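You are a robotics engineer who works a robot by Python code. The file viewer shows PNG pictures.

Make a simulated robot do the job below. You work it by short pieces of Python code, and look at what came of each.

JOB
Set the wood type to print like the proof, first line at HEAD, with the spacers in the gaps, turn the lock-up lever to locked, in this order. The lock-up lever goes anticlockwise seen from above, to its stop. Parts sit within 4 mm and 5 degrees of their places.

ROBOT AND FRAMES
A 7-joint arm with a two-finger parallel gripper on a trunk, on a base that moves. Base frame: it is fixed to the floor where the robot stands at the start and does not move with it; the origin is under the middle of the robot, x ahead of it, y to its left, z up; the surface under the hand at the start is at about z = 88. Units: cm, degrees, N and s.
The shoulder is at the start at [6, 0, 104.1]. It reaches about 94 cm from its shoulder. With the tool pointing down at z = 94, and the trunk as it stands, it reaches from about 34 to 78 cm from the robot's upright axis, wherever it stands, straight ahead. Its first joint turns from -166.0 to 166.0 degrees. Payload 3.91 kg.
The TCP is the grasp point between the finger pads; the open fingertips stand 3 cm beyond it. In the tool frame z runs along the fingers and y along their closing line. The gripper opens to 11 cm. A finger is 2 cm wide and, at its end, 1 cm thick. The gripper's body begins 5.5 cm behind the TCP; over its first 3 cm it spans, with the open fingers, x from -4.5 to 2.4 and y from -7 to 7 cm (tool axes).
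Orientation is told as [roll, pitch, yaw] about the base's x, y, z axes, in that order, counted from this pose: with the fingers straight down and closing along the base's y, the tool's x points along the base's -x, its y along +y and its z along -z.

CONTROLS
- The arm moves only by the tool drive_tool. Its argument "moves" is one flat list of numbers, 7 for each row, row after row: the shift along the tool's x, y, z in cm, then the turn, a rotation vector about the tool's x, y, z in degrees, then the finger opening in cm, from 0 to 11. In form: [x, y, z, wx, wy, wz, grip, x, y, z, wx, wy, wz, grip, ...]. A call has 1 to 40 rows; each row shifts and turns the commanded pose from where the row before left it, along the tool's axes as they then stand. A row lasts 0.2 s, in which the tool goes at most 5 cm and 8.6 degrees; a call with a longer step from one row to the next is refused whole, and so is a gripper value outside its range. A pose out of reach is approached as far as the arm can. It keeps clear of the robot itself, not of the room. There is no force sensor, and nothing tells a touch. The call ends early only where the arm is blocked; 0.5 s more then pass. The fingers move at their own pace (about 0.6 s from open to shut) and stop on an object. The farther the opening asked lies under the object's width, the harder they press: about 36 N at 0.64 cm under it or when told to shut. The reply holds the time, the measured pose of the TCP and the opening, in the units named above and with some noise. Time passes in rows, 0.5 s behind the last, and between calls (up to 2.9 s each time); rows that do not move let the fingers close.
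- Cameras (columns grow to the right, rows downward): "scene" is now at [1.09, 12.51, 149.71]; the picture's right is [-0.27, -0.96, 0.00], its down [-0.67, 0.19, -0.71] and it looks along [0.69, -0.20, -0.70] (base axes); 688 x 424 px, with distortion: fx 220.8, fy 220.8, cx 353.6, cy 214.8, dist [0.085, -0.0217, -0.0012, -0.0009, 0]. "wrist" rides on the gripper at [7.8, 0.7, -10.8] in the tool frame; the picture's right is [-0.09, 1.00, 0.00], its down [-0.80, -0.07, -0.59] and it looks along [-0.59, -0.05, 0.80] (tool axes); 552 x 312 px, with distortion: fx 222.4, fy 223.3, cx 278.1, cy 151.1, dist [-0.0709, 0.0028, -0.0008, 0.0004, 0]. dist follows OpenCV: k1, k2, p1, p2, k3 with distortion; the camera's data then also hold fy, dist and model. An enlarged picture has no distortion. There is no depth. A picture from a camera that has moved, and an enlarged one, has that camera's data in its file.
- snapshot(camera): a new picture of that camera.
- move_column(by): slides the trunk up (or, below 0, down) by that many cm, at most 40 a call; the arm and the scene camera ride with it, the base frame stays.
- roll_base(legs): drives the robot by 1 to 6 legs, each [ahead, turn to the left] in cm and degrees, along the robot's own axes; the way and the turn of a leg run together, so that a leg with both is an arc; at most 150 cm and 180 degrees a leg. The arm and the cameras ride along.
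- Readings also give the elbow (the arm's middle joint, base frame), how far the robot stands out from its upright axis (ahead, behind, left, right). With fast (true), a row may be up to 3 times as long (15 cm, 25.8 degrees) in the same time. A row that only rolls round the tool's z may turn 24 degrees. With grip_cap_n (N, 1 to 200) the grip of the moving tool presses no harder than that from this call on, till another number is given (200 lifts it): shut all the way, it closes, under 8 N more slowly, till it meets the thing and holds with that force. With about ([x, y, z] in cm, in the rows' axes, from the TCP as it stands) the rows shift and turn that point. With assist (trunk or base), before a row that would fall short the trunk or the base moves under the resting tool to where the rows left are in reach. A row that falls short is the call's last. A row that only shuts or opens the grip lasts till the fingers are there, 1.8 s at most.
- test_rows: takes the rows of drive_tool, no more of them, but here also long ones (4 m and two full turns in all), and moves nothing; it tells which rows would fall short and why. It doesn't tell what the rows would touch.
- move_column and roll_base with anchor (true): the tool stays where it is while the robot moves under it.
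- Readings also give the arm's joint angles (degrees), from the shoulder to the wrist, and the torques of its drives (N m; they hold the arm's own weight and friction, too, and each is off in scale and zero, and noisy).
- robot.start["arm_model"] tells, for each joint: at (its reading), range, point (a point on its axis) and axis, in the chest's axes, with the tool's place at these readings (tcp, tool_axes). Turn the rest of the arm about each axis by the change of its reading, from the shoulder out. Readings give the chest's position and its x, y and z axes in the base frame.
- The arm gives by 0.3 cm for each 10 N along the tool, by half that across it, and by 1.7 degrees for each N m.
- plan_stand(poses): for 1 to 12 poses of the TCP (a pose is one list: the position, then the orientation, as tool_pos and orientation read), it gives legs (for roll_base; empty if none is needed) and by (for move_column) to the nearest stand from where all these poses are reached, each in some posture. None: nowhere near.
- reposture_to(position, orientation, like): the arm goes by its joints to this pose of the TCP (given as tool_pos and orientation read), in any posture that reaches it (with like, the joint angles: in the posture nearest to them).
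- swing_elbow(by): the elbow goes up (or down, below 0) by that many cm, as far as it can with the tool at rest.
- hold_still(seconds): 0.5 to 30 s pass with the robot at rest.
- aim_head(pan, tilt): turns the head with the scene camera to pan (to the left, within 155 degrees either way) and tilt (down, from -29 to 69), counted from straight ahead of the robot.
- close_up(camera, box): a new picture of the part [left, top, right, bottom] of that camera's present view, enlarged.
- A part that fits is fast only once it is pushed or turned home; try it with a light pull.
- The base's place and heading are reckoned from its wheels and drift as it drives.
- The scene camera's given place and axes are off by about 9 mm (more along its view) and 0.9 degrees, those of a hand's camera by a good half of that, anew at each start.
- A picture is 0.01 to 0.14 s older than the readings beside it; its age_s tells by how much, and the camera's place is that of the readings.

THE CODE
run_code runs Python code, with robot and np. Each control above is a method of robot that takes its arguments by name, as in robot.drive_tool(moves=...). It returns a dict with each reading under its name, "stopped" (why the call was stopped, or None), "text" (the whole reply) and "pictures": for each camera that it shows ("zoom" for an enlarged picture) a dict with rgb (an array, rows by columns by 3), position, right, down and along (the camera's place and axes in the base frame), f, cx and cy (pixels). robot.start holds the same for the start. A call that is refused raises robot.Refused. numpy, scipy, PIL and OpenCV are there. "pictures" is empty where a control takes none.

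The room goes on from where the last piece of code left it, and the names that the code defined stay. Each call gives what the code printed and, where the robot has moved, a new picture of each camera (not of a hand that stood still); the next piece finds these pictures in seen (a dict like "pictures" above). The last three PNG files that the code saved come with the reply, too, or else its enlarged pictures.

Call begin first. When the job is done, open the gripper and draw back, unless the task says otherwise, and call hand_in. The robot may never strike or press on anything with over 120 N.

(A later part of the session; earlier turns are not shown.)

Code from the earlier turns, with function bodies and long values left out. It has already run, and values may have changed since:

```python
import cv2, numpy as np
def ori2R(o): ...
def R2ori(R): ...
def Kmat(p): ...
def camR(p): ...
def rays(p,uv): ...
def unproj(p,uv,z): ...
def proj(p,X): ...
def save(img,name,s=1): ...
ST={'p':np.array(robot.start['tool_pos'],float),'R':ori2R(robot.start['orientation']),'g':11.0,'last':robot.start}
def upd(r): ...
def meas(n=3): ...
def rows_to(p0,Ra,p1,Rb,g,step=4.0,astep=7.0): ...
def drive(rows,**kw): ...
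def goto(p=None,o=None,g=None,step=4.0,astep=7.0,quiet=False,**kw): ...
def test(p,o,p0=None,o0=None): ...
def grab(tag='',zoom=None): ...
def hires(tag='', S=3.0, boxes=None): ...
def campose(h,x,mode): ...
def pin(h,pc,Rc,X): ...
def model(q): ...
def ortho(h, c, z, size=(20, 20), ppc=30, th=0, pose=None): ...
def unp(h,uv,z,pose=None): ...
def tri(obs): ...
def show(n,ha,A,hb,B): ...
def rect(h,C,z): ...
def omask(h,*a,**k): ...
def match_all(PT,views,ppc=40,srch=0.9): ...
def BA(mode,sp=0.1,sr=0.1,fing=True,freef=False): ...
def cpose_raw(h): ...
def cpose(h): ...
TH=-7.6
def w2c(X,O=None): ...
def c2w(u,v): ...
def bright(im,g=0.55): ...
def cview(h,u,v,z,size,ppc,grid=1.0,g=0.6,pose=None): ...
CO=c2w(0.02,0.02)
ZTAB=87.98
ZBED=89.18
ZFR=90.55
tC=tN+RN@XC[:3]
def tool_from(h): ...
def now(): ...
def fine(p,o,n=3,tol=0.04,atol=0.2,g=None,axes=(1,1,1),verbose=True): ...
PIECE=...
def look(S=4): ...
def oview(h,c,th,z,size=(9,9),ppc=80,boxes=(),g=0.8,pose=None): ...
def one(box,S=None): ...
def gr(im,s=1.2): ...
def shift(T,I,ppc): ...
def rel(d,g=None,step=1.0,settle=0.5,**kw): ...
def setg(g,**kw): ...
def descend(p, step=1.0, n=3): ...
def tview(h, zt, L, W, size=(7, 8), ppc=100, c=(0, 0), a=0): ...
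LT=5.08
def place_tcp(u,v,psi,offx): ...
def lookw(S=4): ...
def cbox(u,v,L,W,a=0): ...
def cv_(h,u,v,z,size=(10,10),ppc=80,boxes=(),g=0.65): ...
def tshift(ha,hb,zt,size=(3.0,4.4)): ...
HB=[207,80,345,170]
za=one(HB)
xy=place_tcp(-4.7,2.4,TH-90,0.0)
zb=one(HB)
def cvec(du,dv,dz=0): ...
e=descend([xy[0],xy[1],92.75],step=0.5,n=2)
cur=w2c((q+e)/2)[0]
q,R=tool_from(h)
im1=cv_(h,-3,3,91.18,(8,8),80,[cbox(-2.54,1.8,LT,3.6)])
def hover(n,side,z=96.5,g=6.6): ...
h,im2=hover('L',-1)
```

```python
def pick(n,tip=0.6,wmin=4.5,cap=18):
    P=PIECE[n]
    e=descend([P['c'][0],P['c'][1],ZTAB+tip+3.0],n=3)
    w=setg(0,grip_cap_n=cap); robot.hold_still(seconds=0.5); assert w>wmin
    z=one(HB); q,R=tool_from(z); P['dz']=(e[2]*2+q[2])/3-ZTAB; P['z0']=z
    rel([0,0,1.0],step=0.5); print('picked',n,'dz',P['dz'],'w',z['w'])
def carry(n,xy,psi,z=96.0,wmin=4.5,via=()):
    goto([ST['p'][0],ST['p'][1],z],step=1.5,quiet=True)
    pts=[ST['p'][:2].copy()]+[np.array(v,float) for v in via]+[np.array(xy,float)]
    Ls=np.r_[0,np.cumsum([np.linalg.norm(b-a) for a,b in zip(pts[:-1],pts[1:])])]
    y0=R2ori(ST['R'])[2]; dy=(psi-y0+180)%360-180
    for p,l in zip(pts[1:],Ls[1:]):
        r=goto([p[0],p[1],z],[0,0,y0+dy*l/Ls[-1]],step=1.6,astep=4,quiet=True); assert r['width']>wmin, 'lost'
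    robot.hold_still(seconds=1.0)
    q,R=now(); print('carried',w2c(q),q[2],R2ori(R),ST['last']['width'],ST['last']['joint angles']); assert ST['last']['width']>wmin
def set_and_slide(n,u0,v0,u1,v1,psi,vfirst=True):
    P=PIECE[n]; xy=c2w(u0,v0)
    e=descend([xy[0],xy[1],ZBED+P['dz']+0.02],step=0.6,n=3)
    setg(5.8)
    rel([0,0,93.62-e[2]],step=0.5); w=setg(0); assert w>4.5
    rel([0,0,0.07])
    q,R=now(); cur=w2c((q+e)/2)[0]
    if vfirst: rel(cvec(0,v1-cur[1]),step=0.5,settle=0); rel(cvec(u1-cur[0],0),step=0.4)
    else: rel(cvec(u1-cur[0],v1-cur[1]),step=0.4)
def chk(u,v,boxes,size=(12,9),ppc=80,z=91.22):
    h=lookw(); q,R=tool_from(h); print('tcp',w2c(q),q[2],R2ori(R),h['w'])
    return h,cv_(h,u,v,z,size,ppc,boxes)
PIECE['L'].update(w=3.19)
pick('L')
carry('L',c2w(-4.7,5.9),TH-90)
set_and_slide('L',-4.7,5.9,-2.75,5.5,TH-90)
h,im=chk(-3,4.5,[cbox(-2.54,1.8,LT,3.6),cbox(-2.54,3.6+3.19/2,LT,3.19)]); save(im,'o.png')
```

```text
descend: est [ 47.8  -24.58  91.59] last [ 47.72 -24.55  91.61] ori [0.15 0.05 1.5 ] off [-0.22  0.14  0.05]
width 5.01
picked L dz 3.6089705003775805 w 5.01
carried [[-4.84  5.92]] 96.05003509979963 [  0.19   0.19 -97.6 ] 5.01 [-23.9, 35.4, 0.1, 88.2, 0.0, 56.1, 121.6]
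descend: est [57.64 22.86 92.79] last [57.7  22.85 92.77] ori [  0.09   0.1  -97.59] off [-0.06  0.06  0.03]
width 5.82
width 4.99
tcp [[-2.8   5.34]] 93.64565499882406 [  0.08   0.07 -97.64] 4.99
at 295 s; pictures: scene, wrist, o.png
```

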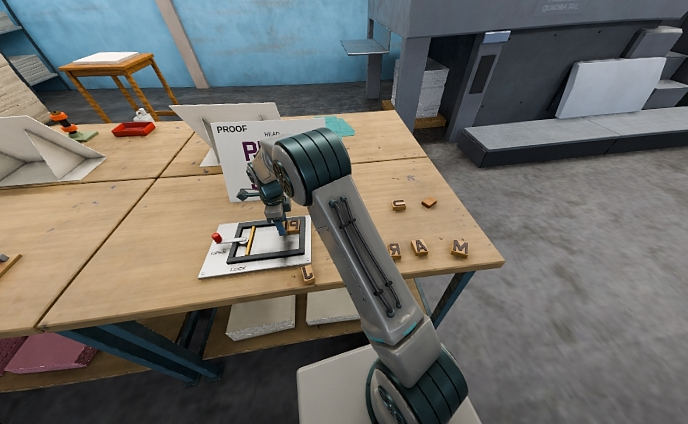

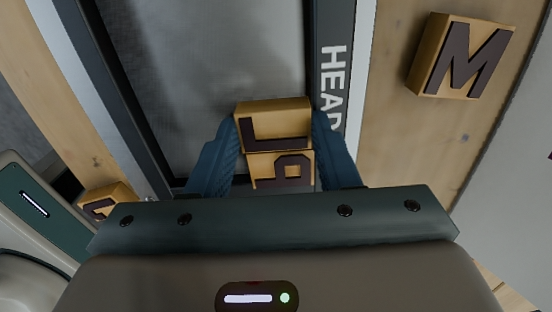

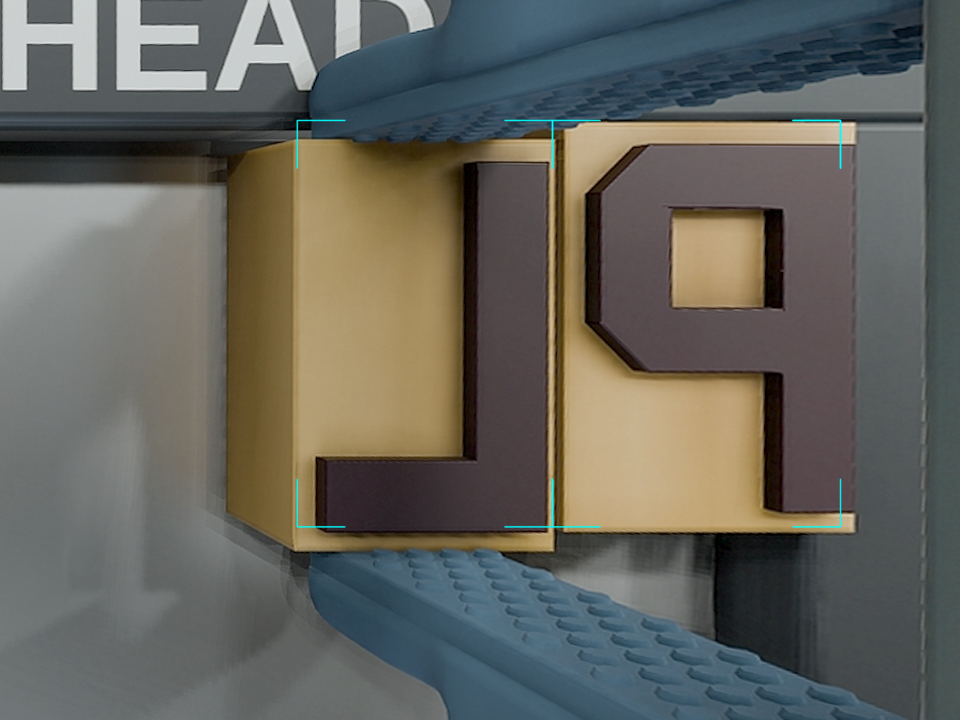

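```python
def finish(du,dv,g=5.9):
    rel(cvec(du,dv),step=0.1); rel([0,0,-0.05]); setg(g); rel([0,0,2],step=0.7); rel([0,0,2],step=2)
finish(0.21,-0.2)
h,im1=chk(-3,4.5,[cbox(-2.54,1.8,LT,3.6),cbox(-2.54,3.6+3.19/2,LT,3.19)],size=(11,8),z=91.18)
h,im2=hover('U',1)
save(np.hstack([im1,im2]),'o.png')
```

```text
width 5.88
tcp [[-2.63  5.29]] 97.67392853128332 [  0.04   0.1  -97.64] 5.88
hover [ 60.14 -22.79  96.49] [-0.    0.09 -9.58] [33.5, 39.8, 16.6, 81.6, -12.2, 60.6, -4.9]
at 308 s; pictures: scene, wrist, o.png
```

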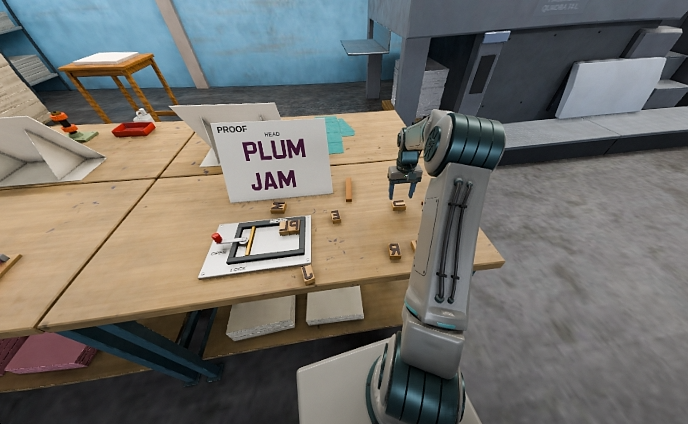

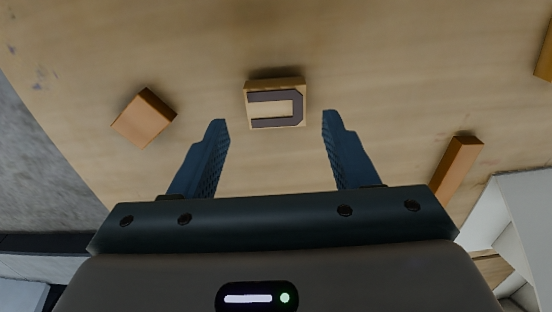

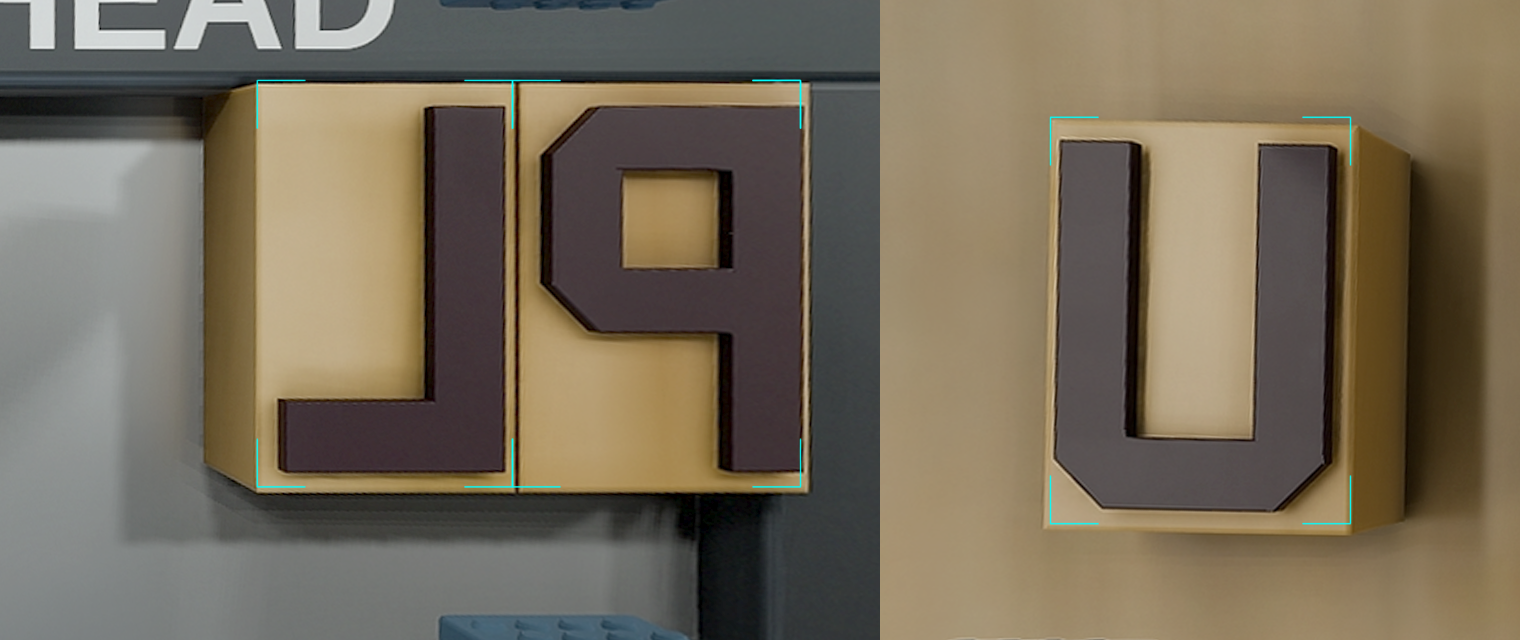

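```python
PIECE['P']['w']=3.65; PIECE['L']['w']=3.22
PIECE['U'].update(w=3.83,c=(60.43,-22.79),phi=-100.6)
goto(o=[0,0,-10.6],quiet=True)
pick('U')
carry('U',c2w(-4.7,9.6),TH+90)
set_and_slide('U',-4.7,9.6,-2.75,9.1,TH+90)
B1=[cbox(-2.55,1.825,LT,3.65),cbox(-2.55,3.65+1.61,LT,3.22),cbox(-2.55,6.87+1.915,LT,3.83)]
h,im=chk(-3,8,B1); save(im,'o.png')
```

```text
descend: est [ 60.46 -22.77  91.59] last [ 60.5  -22.74  91.59] ori [  0.02   0.21 -10.57] off [-0.25 -0.04  0.02]
width 5.01
picked U dz 3.6017788105943396 w 5.01
carried [[-4.8   9.65]] 95.9253549596896 [ 0.32  0.18 81.96] 5.01 [-2.8, 44.4, 39.2, 82.6, -29.5, 63.8, -34.7]
descend: est [58.11 26.52 92.82] last [58.12 26.52 92.85] ori [ 0.27  0.16 82.4 ] off [-0.04  0.12  0.05]
width 6.26
width 4.97
tcp [[-2.81  9.05]] 93.6612981777083 [ 0.28  0.18 82.36] 4.97
at 343 s; pictures: scene, wrist, o.png
```

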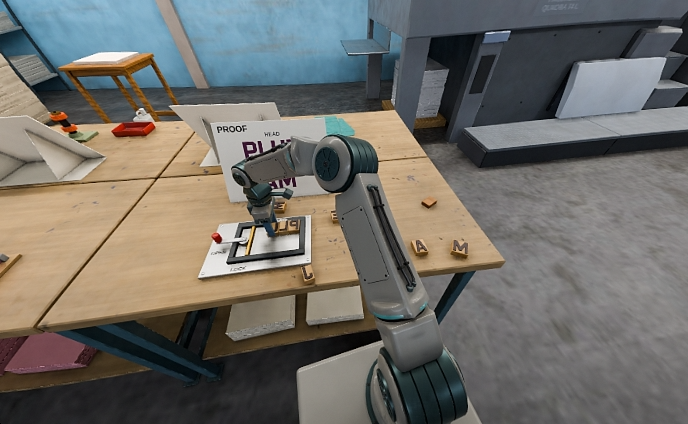

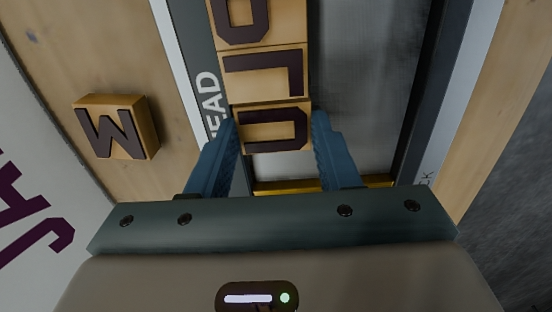

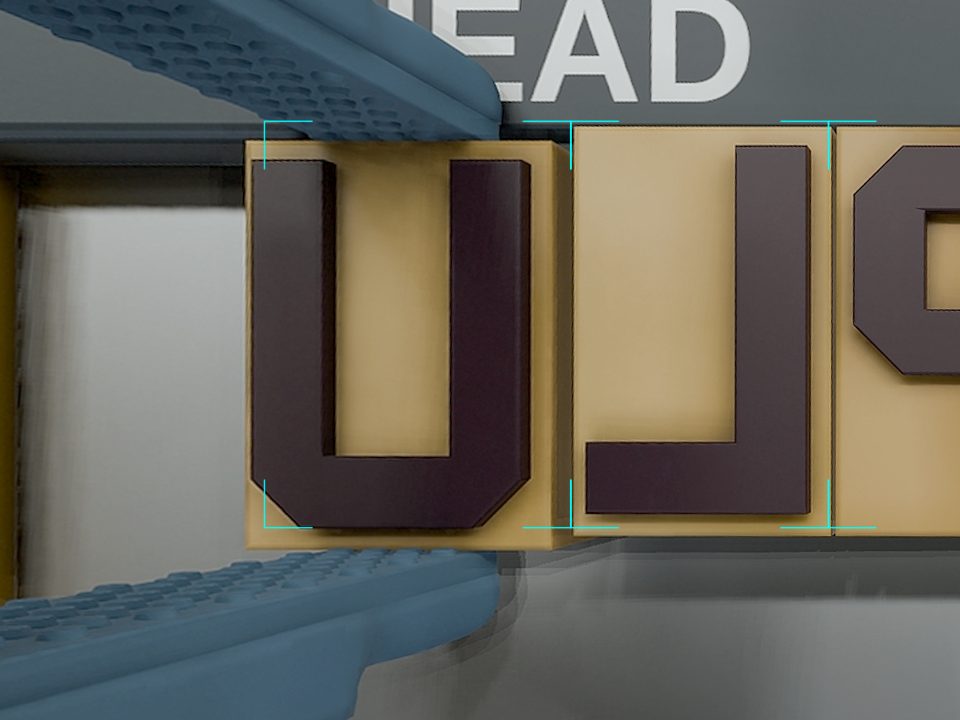

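```python
finish(0.17,-0.26)
h,im1=chk(-3,8,B1,size=(17,8),z=91.18,ppc=60)
goto([62,25,98],[0,0,30],quiet=True)
h,im2=hover('M1',-1)
save(im1,'o1.png'); save(im2,'o.png')
```

```text
width 5.92
tcp [[-2.3   8.73]] 97.71202658671784 [ 0.29  0.21 82.39] 5.92
hover [72.57 23.99 96.41] [ -0.23  -0.02 -16.08] [-15.2, 63.8, 16.3, 34.4, -14.9, 83.1, 40.4]
at 356 s; pictures: scene, wrist, o1.png, o.png
```

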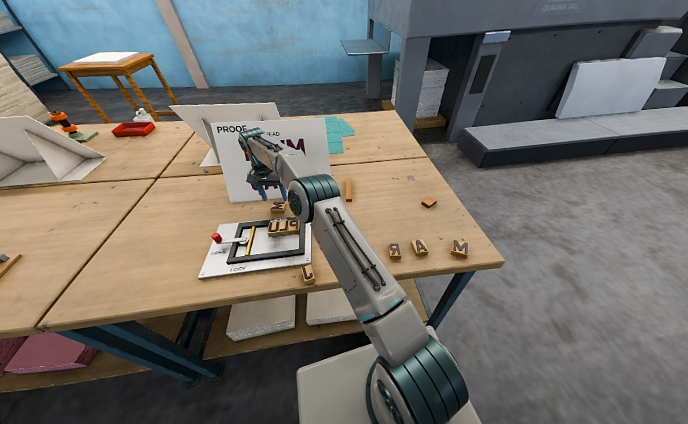

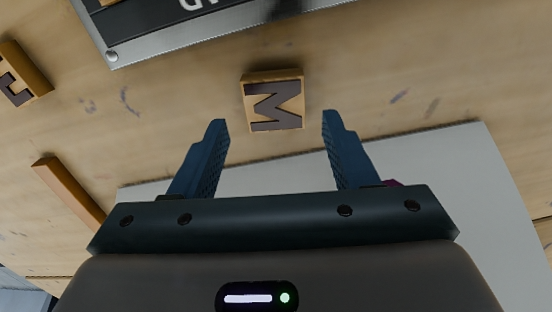

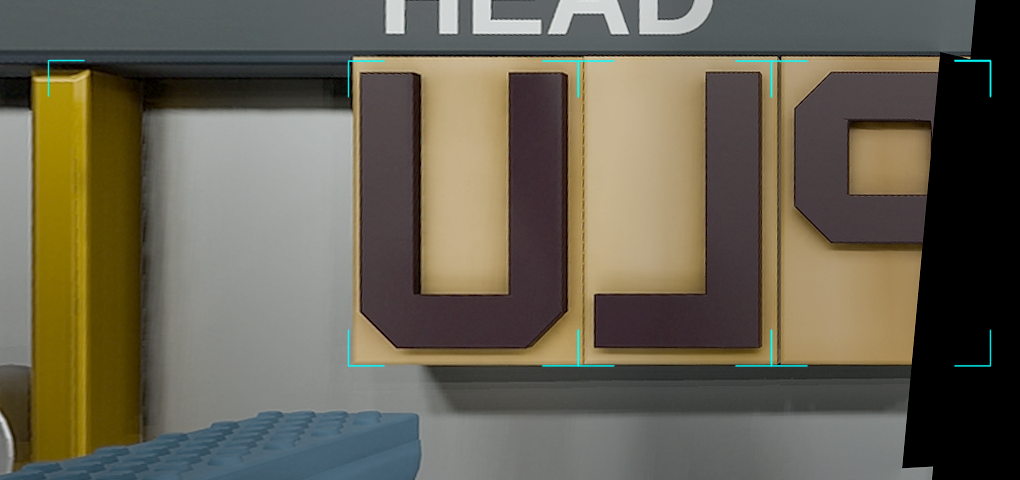

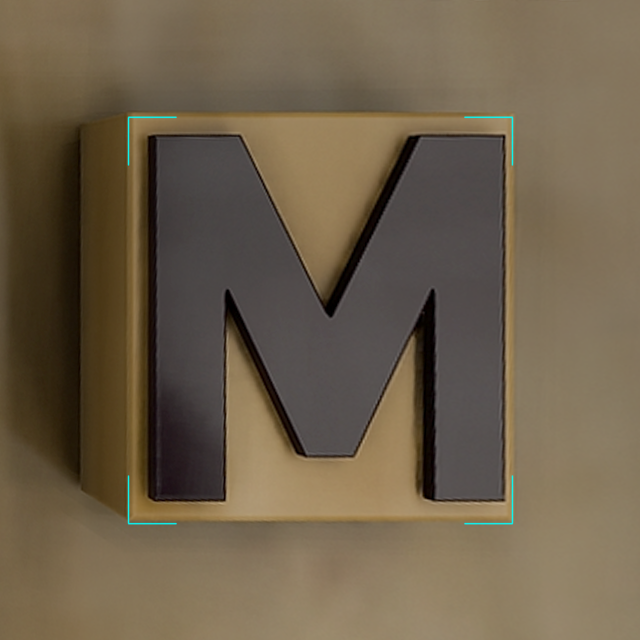

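```python
PIECE['M1'].update(w=4.85,c=(72.61,23.88))
goto([66,26,99],quiet=True)
def camover(u,v,zc,pitch=25,psi=None):
    psi=TH if psi is None else psi
    R=ori2R([0,pitch,psi]); p=np.r_[c2w(u,v),zc]-R@tC
    goto(p,[0,pitch,psi],quiet=True,step=3); robot.hold_still(seconds=1.0); print('tcp',p)
camover(-3.5,13.2,110)
h=hires(S=5,boxes=[[x,y,x+110,y+62] for y in (0,55,110) for x in (90,190,290,390)])
print(w2c(cpose(h)[0]),cpose(h)[0][2])
im1=cview(h,-3.0,9.0,91.18,(21,4),90,grid=1.0,g=0.8); im2=cview(h,-3.0,9.0,90.45,(21,4),90,grid=1.0,g=0.6); im3=cview(h,-6.5,9.0,90.45,(21,4),90,grid=1.0,g=0.6)
save(np.vstack([im1,im2,im3]),'o.png')
```

```text
tcp [62.26 28.61 96.87]
[[-3.51 13.19]] 109.92949822824855
at 361 s; pictures: scene, wrist, o.png
```

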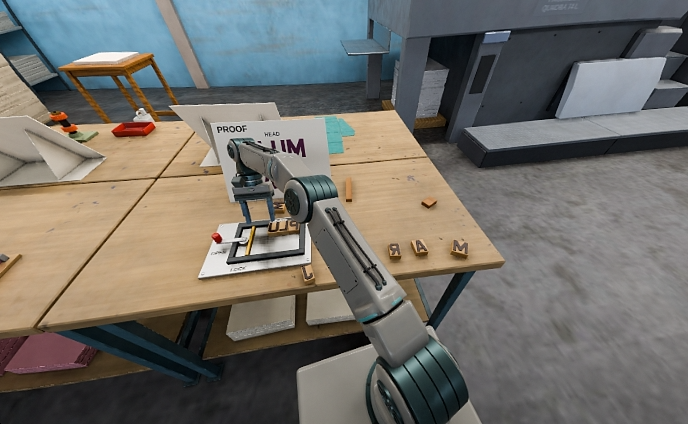

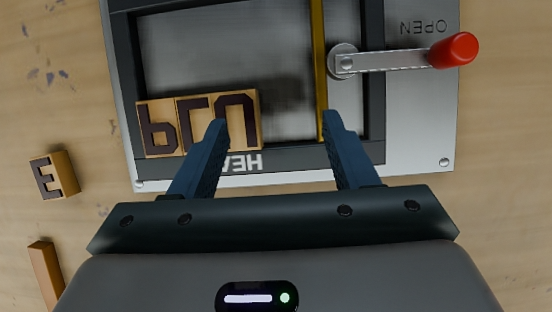

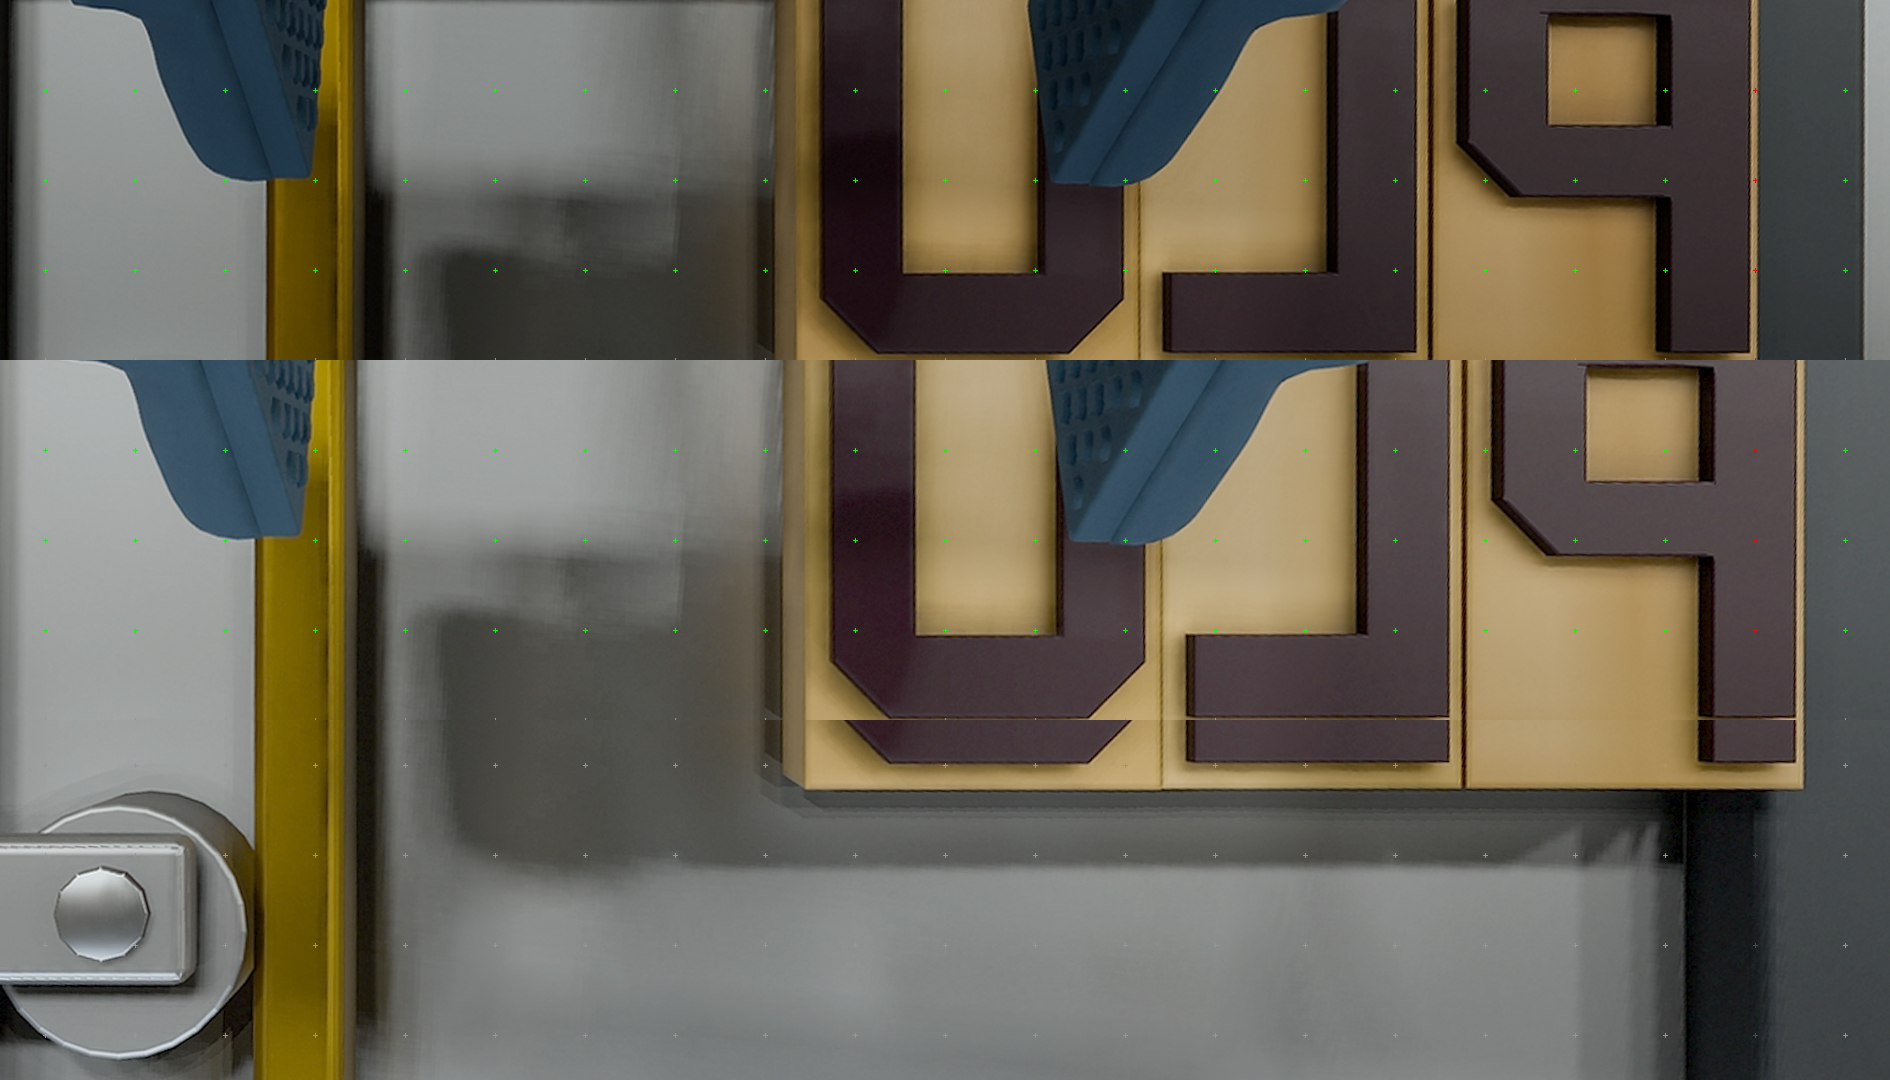

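```python
PIECE['P']['w']=3.62; PIECE['L']['w']=3.22; PIECE['U']['w']=3.82
B1=[cbox(-2.55,1.81,LT,3.62),cbox(-2.55,3.62+1.61,LT,3.22),cbox(-2.55,6.84+1.91,LT,3.82),cbox(-2.55,10.66+2.425,LT,4.85)]
goto([66,26,99],[0,0,-16],quiet=True)
h,im2=hover('M1',-1)
pick('M1')
carry('M1',c2w(-8.3,12.5),TH-90)
set_and_slide('M1',-8.3,12.5,-8.0,13.05,TH-90)
h,im=chk(-6.5,12.5,B1,size=(10,11),ppc=90); save(np.hstack([im,cv_(h,-6.5,14.5,90.45,(6,11),90)]),'o.png')
```

```text
hover [72.51 23.85 96.48] [ -0.1    0.02 -15.99] [-15.0, 63.8, 16.8, 34.5, -15.1, 83.1, 40.4]
descend: est [72.58 23.88 91.57] last [72.55 23.88 91.54] ori [ -0.15   0.08 -15.95] off [-0.05  0.05 -0.03]
width 5.0
picked M1 dz 3.58891572401663 w 5.0
carried [[-8.23 12.47]] 96.04828336536372 [  0.04  -0.05 -97.6 ] 5.0 [-30.6, 36.9, 1.1, 85.7, -0.8, 57.4, 129.5]
descend: est [54.9  29.92 92.78] last [54.88 29.98 92.78] ori [ -0.03  -0.1  -97.6 ] off [0.01 0.08 0.04]
width 5.81
width 5.01
tcp [[-8.12 13.09]] 93.74521678512326 [ -0.06  -0.1  -97.62] 5.01
at 396 s; pictures: scene, wrist, o.png
```

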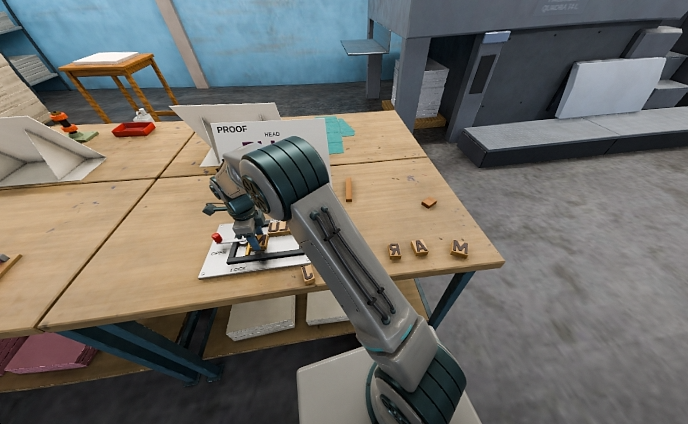

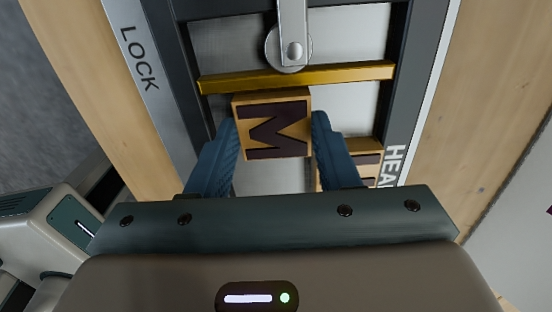

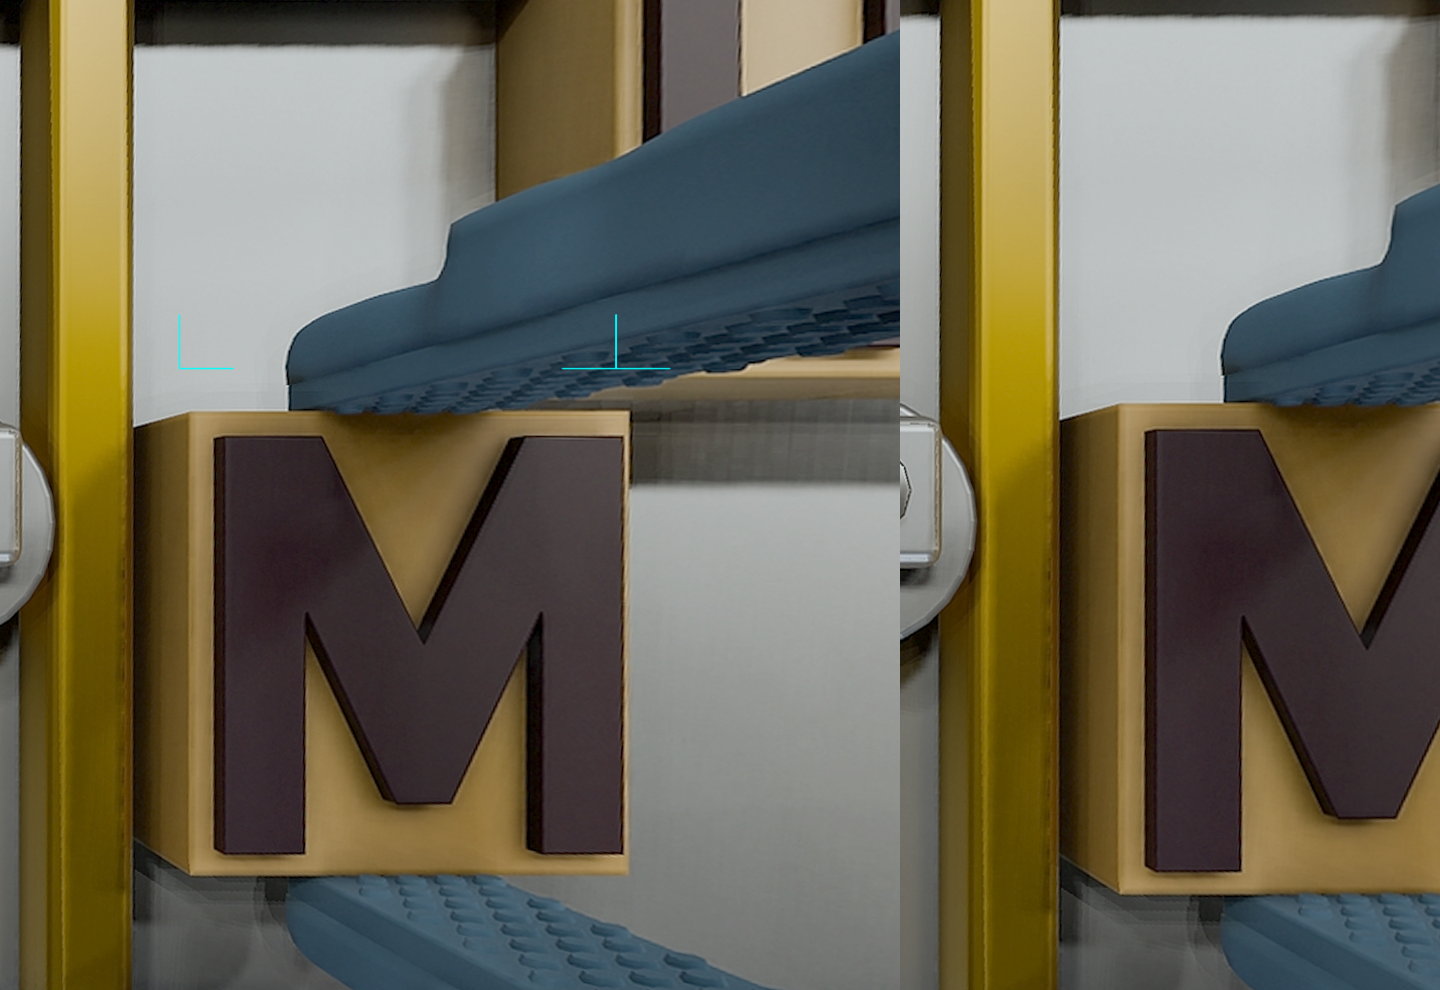

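```python
rel(cvec(0.15,0.22),step=0.1)
h,im=chk(-4.5,12.5,B1,size=(9,8),ppc=90); save(im,'o.png')
```

```text
tcp [[-7.95 13.12]] 93.73623147861657 [ -0.08  -0.11 -97.6 ] 5.01
at 399 s; pictures: scene, wrist, o.png
```

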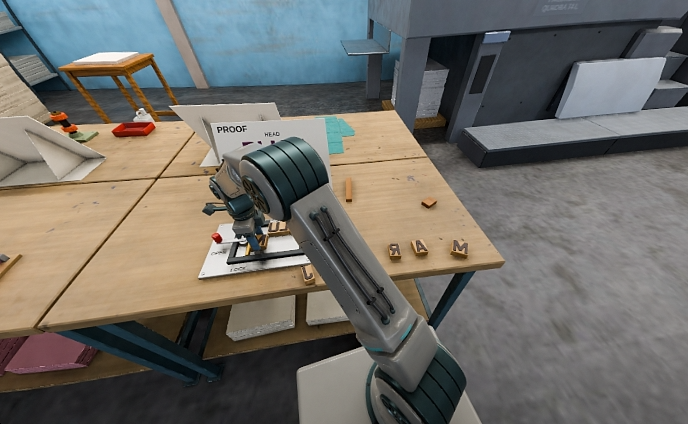

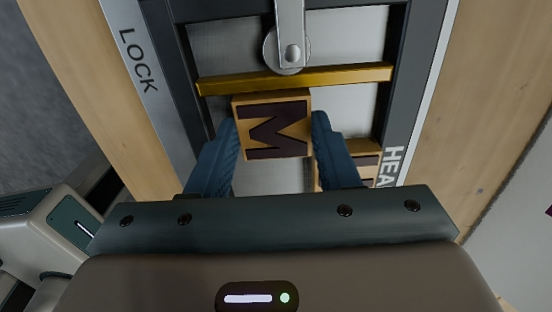

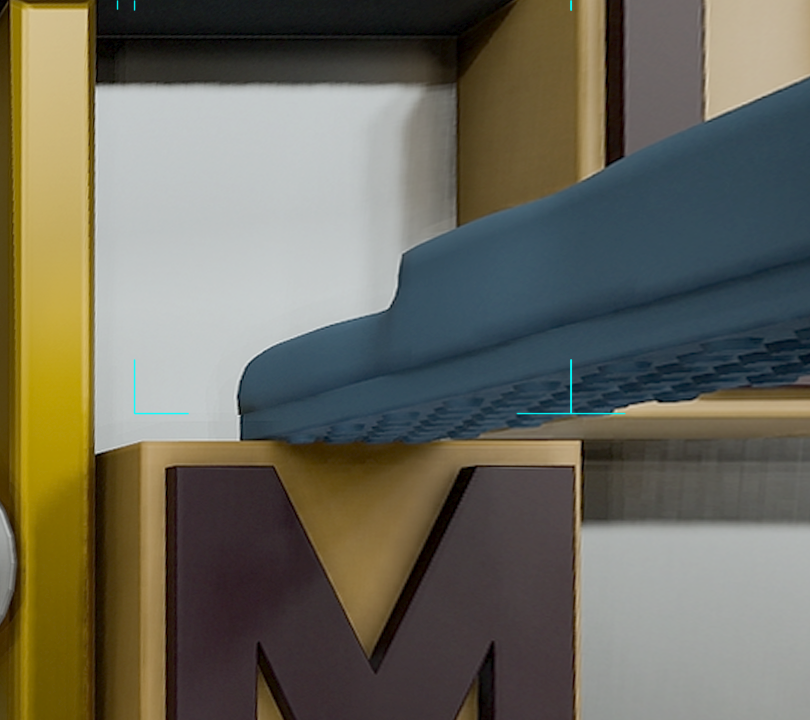

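```python
rel(cvec(0.0,0.11),step=0.1)
h,im1=chk(-4.5,12.5,B1,size=(9,6),ppc=80)
rel(cvec(0.8,0),step=0.1)
h,im2=chk(-4.5,12.5,B1,size=(9,6),ppc=80); save(np.hstack([im1,im2]),'o.png')
```

```text
tcp [[-7.96 13.29]] 93.72787097432574 [ -0.1   -0.08 -97.6 ] 5.01
tcp [[-7.13 13.33]] 93.75032145725825 [ -0.07  -0.16 -97.63] 5.01
at 404 s; pictures: scene, wrist, o.png
```

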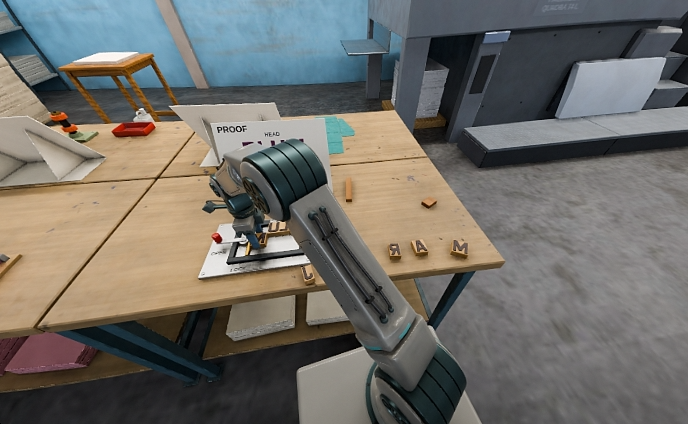

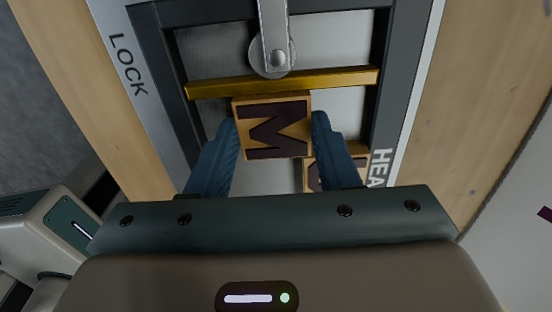

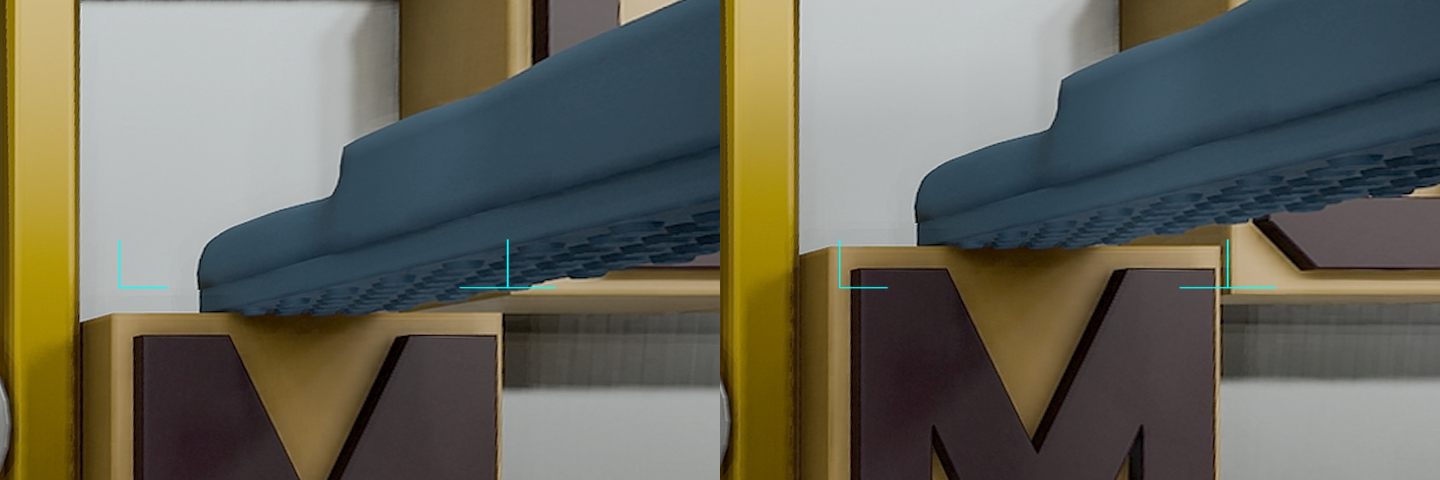

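```python
rel(cvec(2.0,-0.05),step=0.25)
q,R=now(); print(w2c(q),q[2],R2ori(R))
rel(cvec(2.25,0),step=0.25)
h,im=chk(-3,12,B1,size=(11,8),ppc=80); save(im,'o.png')
```

```text
[[-5.19 13.25]] 93.74082549625541 [ -0.08  -0.1  -97.61]
tcp [[-2.91 13.2 ]] 93.6250433446999 [ -0.11  -0.13 -97.63] 5.01
at 411 s; pictures: scene, wrist, o.png
```

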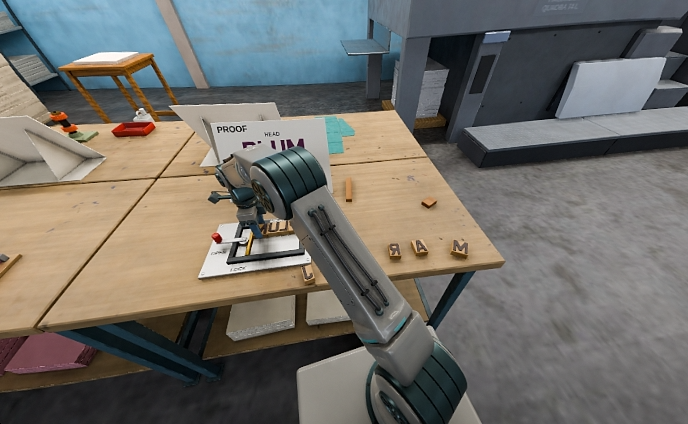

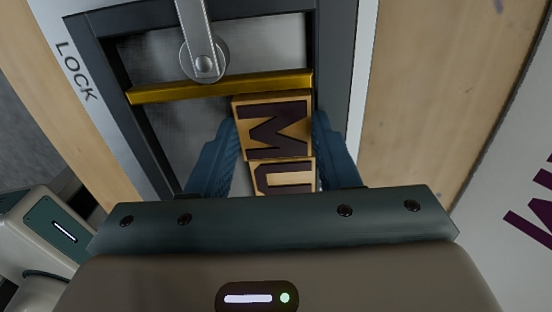

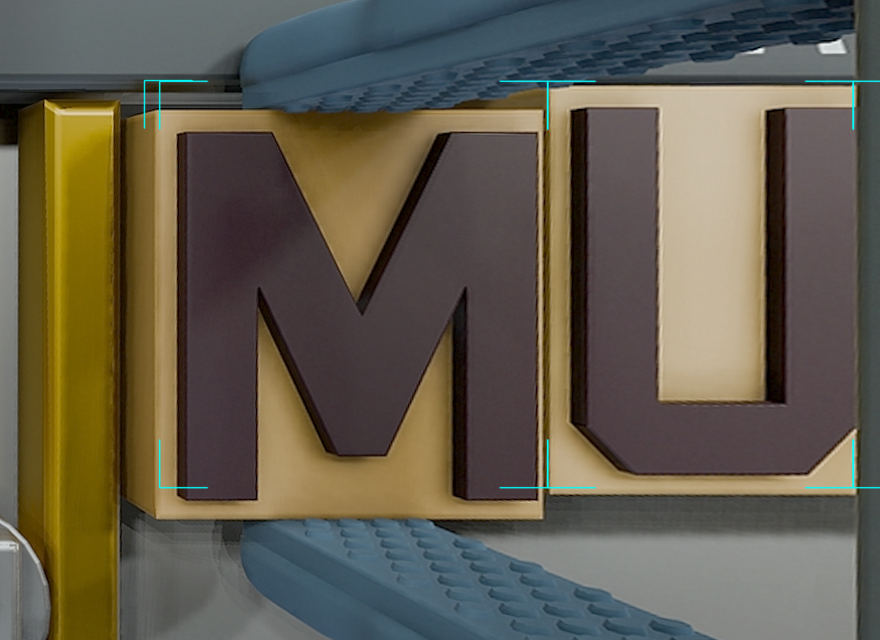

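```python
finish(0.3,-0.08)
h,im1=chk(-3,9,B1,size=(17,8),z=91.18,ppc=60); save(im1,'o1.png')
goto([62,0,99],[0,0,-40],g=4.5,quiet=True)
PIECE['Rg']=dict(c=(76.55,-6.15),phi=-13.8,w=2.4,l=15.3,h=1.6)
ax=np.array([np.cos(np.radians(-13.8)),np.sin(np.radians(-13.8))])
gp=np.array(PIECE['Rg']['c'])-4.5*ax
goto([gp[0],gp[1],99],[0,0,-13.8],quiet=True); goto([gp[0],gp[1],97],quiet=True); robot.hold_still(seconds=1)
h=hires(S=4,boxes=[[207,y,345,y+78] for y in (0,65,130)]); P=PIECE['Rg']
save(oview(h,P['c'],P['phi'],ZTAB+1.6,(6,18),60,[(P['c'],P['phi'],15.3,2.4)]),'o.png')
```

```text
width 5.88
tcp [[-2.57 13.11]] 97.71844193854915 [ -0.08  -0.12 -97.52] 5.88
at 424 s; pictures: scene, wrist, o1.png, o.png
```

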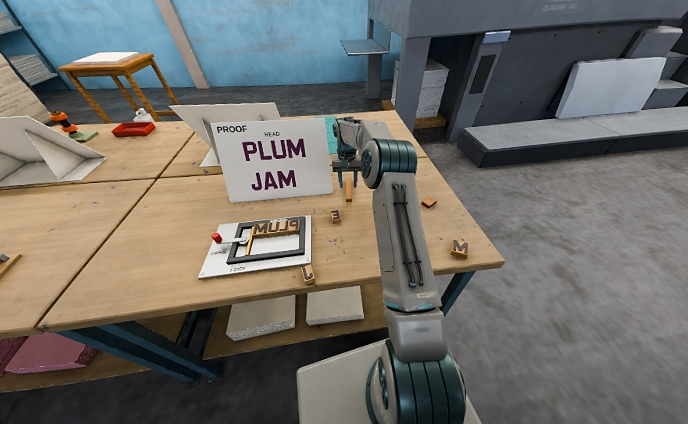

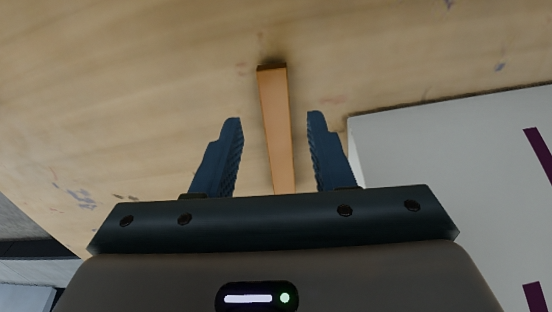

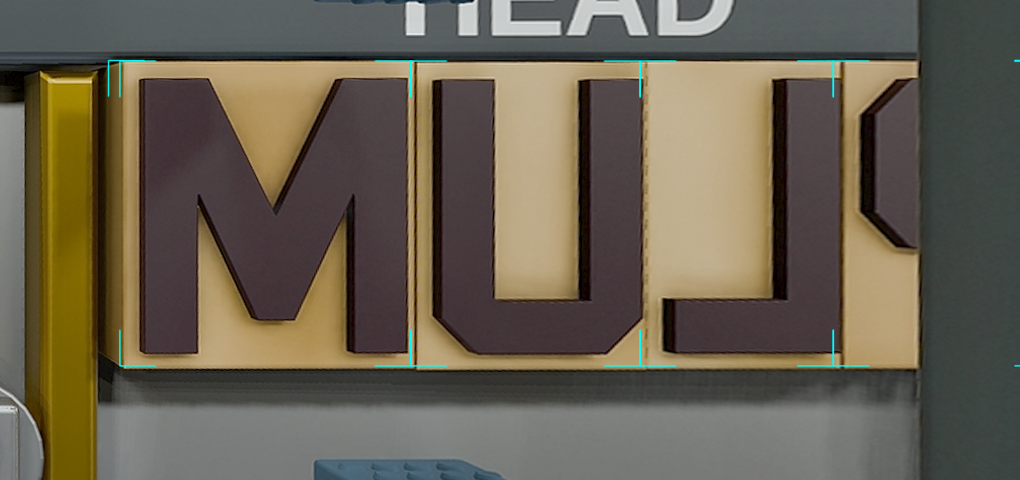

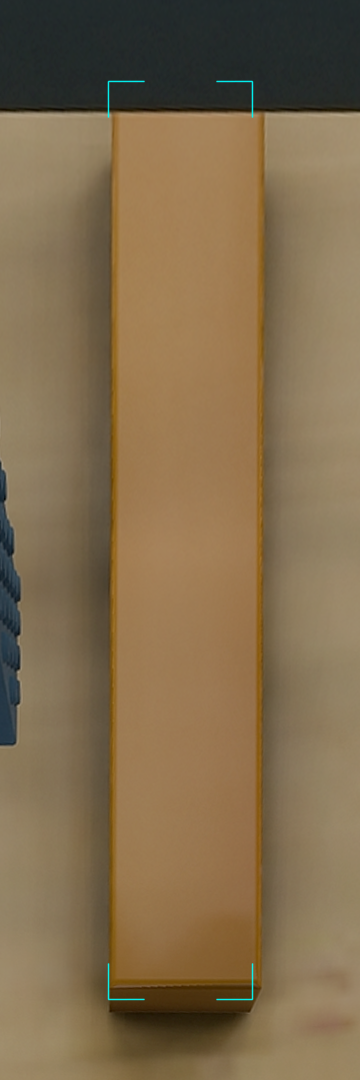

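```python
lat=np.array([-ax[1],ax[0]])
gp=np.array(PIECE['Rg']['c'])-4.5*ax-0.11*lat
PIECE['Rg0']=dict(c=tuple(gp))
goto(o=[0,0,-14.0],g=4.0,quiet=True)
pick('Rg0',tip=0.35,wmin=2.0)
z=one([207,20,345,190]); im1=tview(z,-1.75,2.54,6,size=(14,5),ppc=50)
tgt=np.array([55,-12.0])
goto([tgt[0],tgt[1],ST['p'][2]],step=1.2,quiet=True); robot.hold_still(seconds=1)
z=one([207,20,345,190]); im2=tview(z,-1.75,2.54,6,size=(14,5),ppc=50); print(z['w'])
e=descend([tgt[0],tgt[1],ZTAB+PIECE['Rg0']['dz']+0.01],step=0.4,n=2)
setg(4.0); rel([0,0,3],step=1)
cc=tgt+4.5*ax
goto([cc[0]+2,cc[1],99],[0,12,-14],quiet=True); robot.hold_still(seconds=1)
h=hires(S=4,boxes=[[207,y,345,y+78] for y in (0,65,130)])
save(np.vstack([im1,im2]),'o1.png')
save(np.rot90(oview(h,cc,-14,ZTAB+1.6,(5,18),80,[(cc,-14,15.3,2.54)]),-1),'o.png')
```

```text
descend: est [72.14 -5.2  91.37] last [72.11 -5.23 91.42] ori [ -0.33   0.35 -14.12] off [-0.25  0.02  0.11]
width 2.45
picked Rg0 dz 3.3925030522760835 w 2.45
2.45
descend: est [ 54.99 -11.93  91.37] last [ 54.98 -11.86  91.36] ori [ -0.3    0.32 -14.07] off [-0.2   0.02  0.21]
width 3.96
at 450 s; pictures: scene, wrist, o1.png, o.png
```

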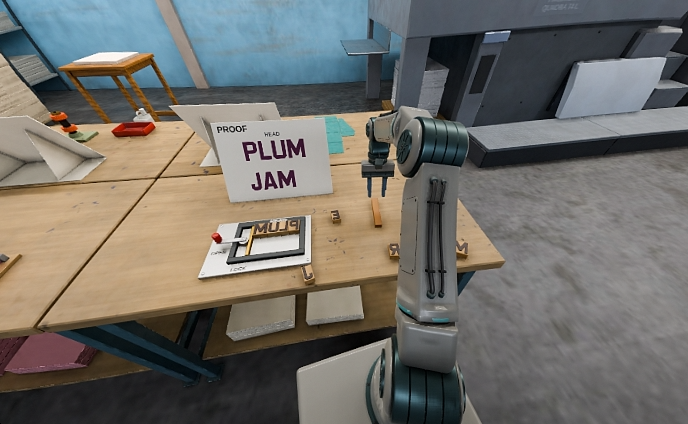

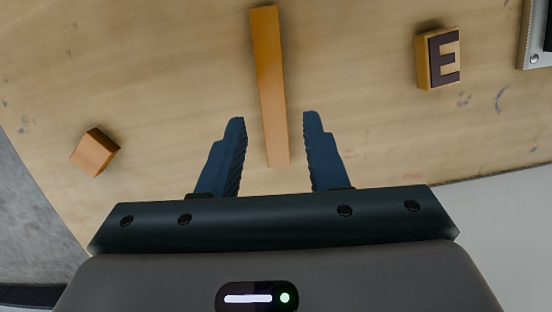

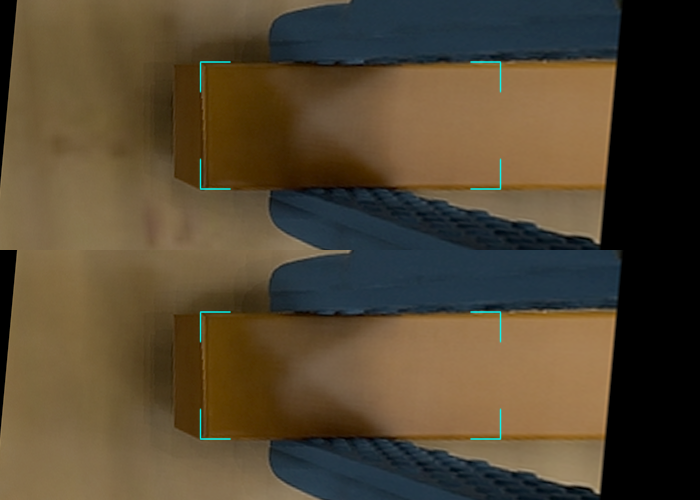

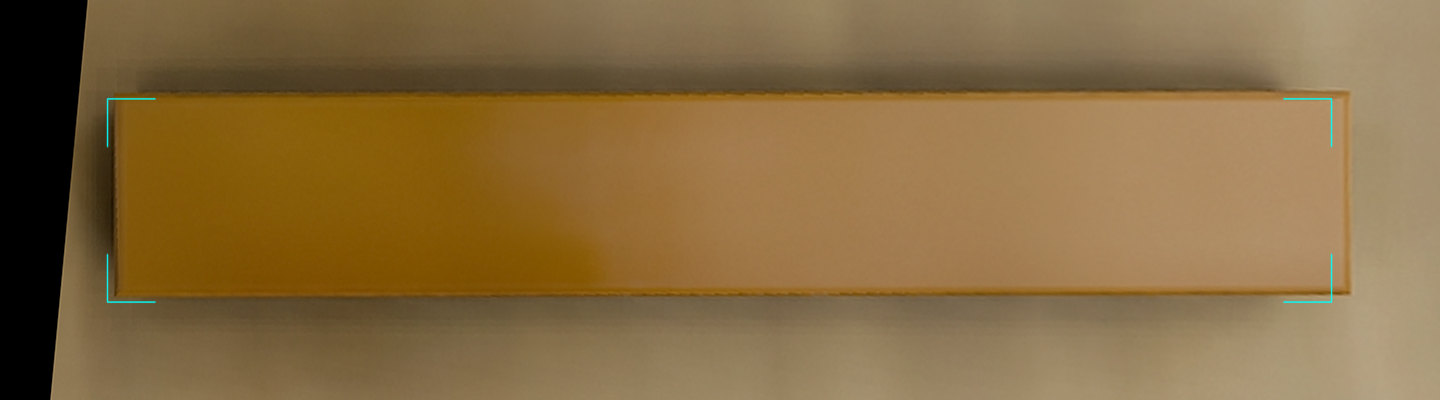

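```python
cc2=cc+0.16*ax+0.08*lat
PIECE['Rg'].update(c=tuple(cc2-1.5*ax),phi=-13.85,w=2.53,l=15.45)
goto([*PIECE['Rg']['c'],95.5],[0,0,-13.85],quiet=True); robot.hold_still(seconds=1)
pick('Rg',tip=0.35,wmin=2.0)
carry('Rg',c2w(-8.2,7.85+1.5),TH-90,z=95.8,wmin=2.0)
e=descend([*c2w(-8.2,9.35),ZFR+0.35+PIECE['Rg']['dz']],step=0.5,n=2)
RB=[[x,y,x+138,y+78] for y in (0,65,130) for x in (150,270)]
h=hires(S=4,boxes=RB); q,R=tool_from(h); print(w2c(q),q[2],R2ori(R),w2c(cpose(h)[0]))
zt=q[2]-PIECE['Rg']['dz']+1.6
save(np.vstack([cv_(h,-8.2,11,zt,(14,5),100,[cbox(-8.2,7.85,2.53,15.45)]),cv_(h,-8.2,11,90.45,(14,5),100,[cbox(-8.2,7.85,2.53,15.45)])]),'o.png')
```

```text
descend: est [ 58.1  -12.62  91.36] last [ 58.12 -12.53  91.42] ori [ -0.18   0.02 -14.1 ] off [-0.25  0.17  0.07]
width 2.46
picked Rg dz 3.3986321976952496 w 2.46
carried [[-8.33  9.47]] 95.96412060649676 [ -0.32  -0.07 -97.57] 2.46 [-26.9, 34.5, 2.9, 90.2, -1.9, 55.5, 128.0]
descend: est [54.59 26.77 94.29] last [54.59 26.8  94.29] ori [ -0.36  -0.03 -97.55] off [-0.06  0.18  0.1 ]
[[-8.21  9.4 ]] 94.28919197000275 [ -0.36  -0.03 -97.55] [[-7.17 17.36]]
at 475 s; pictures: scene, wrist, o.png
```

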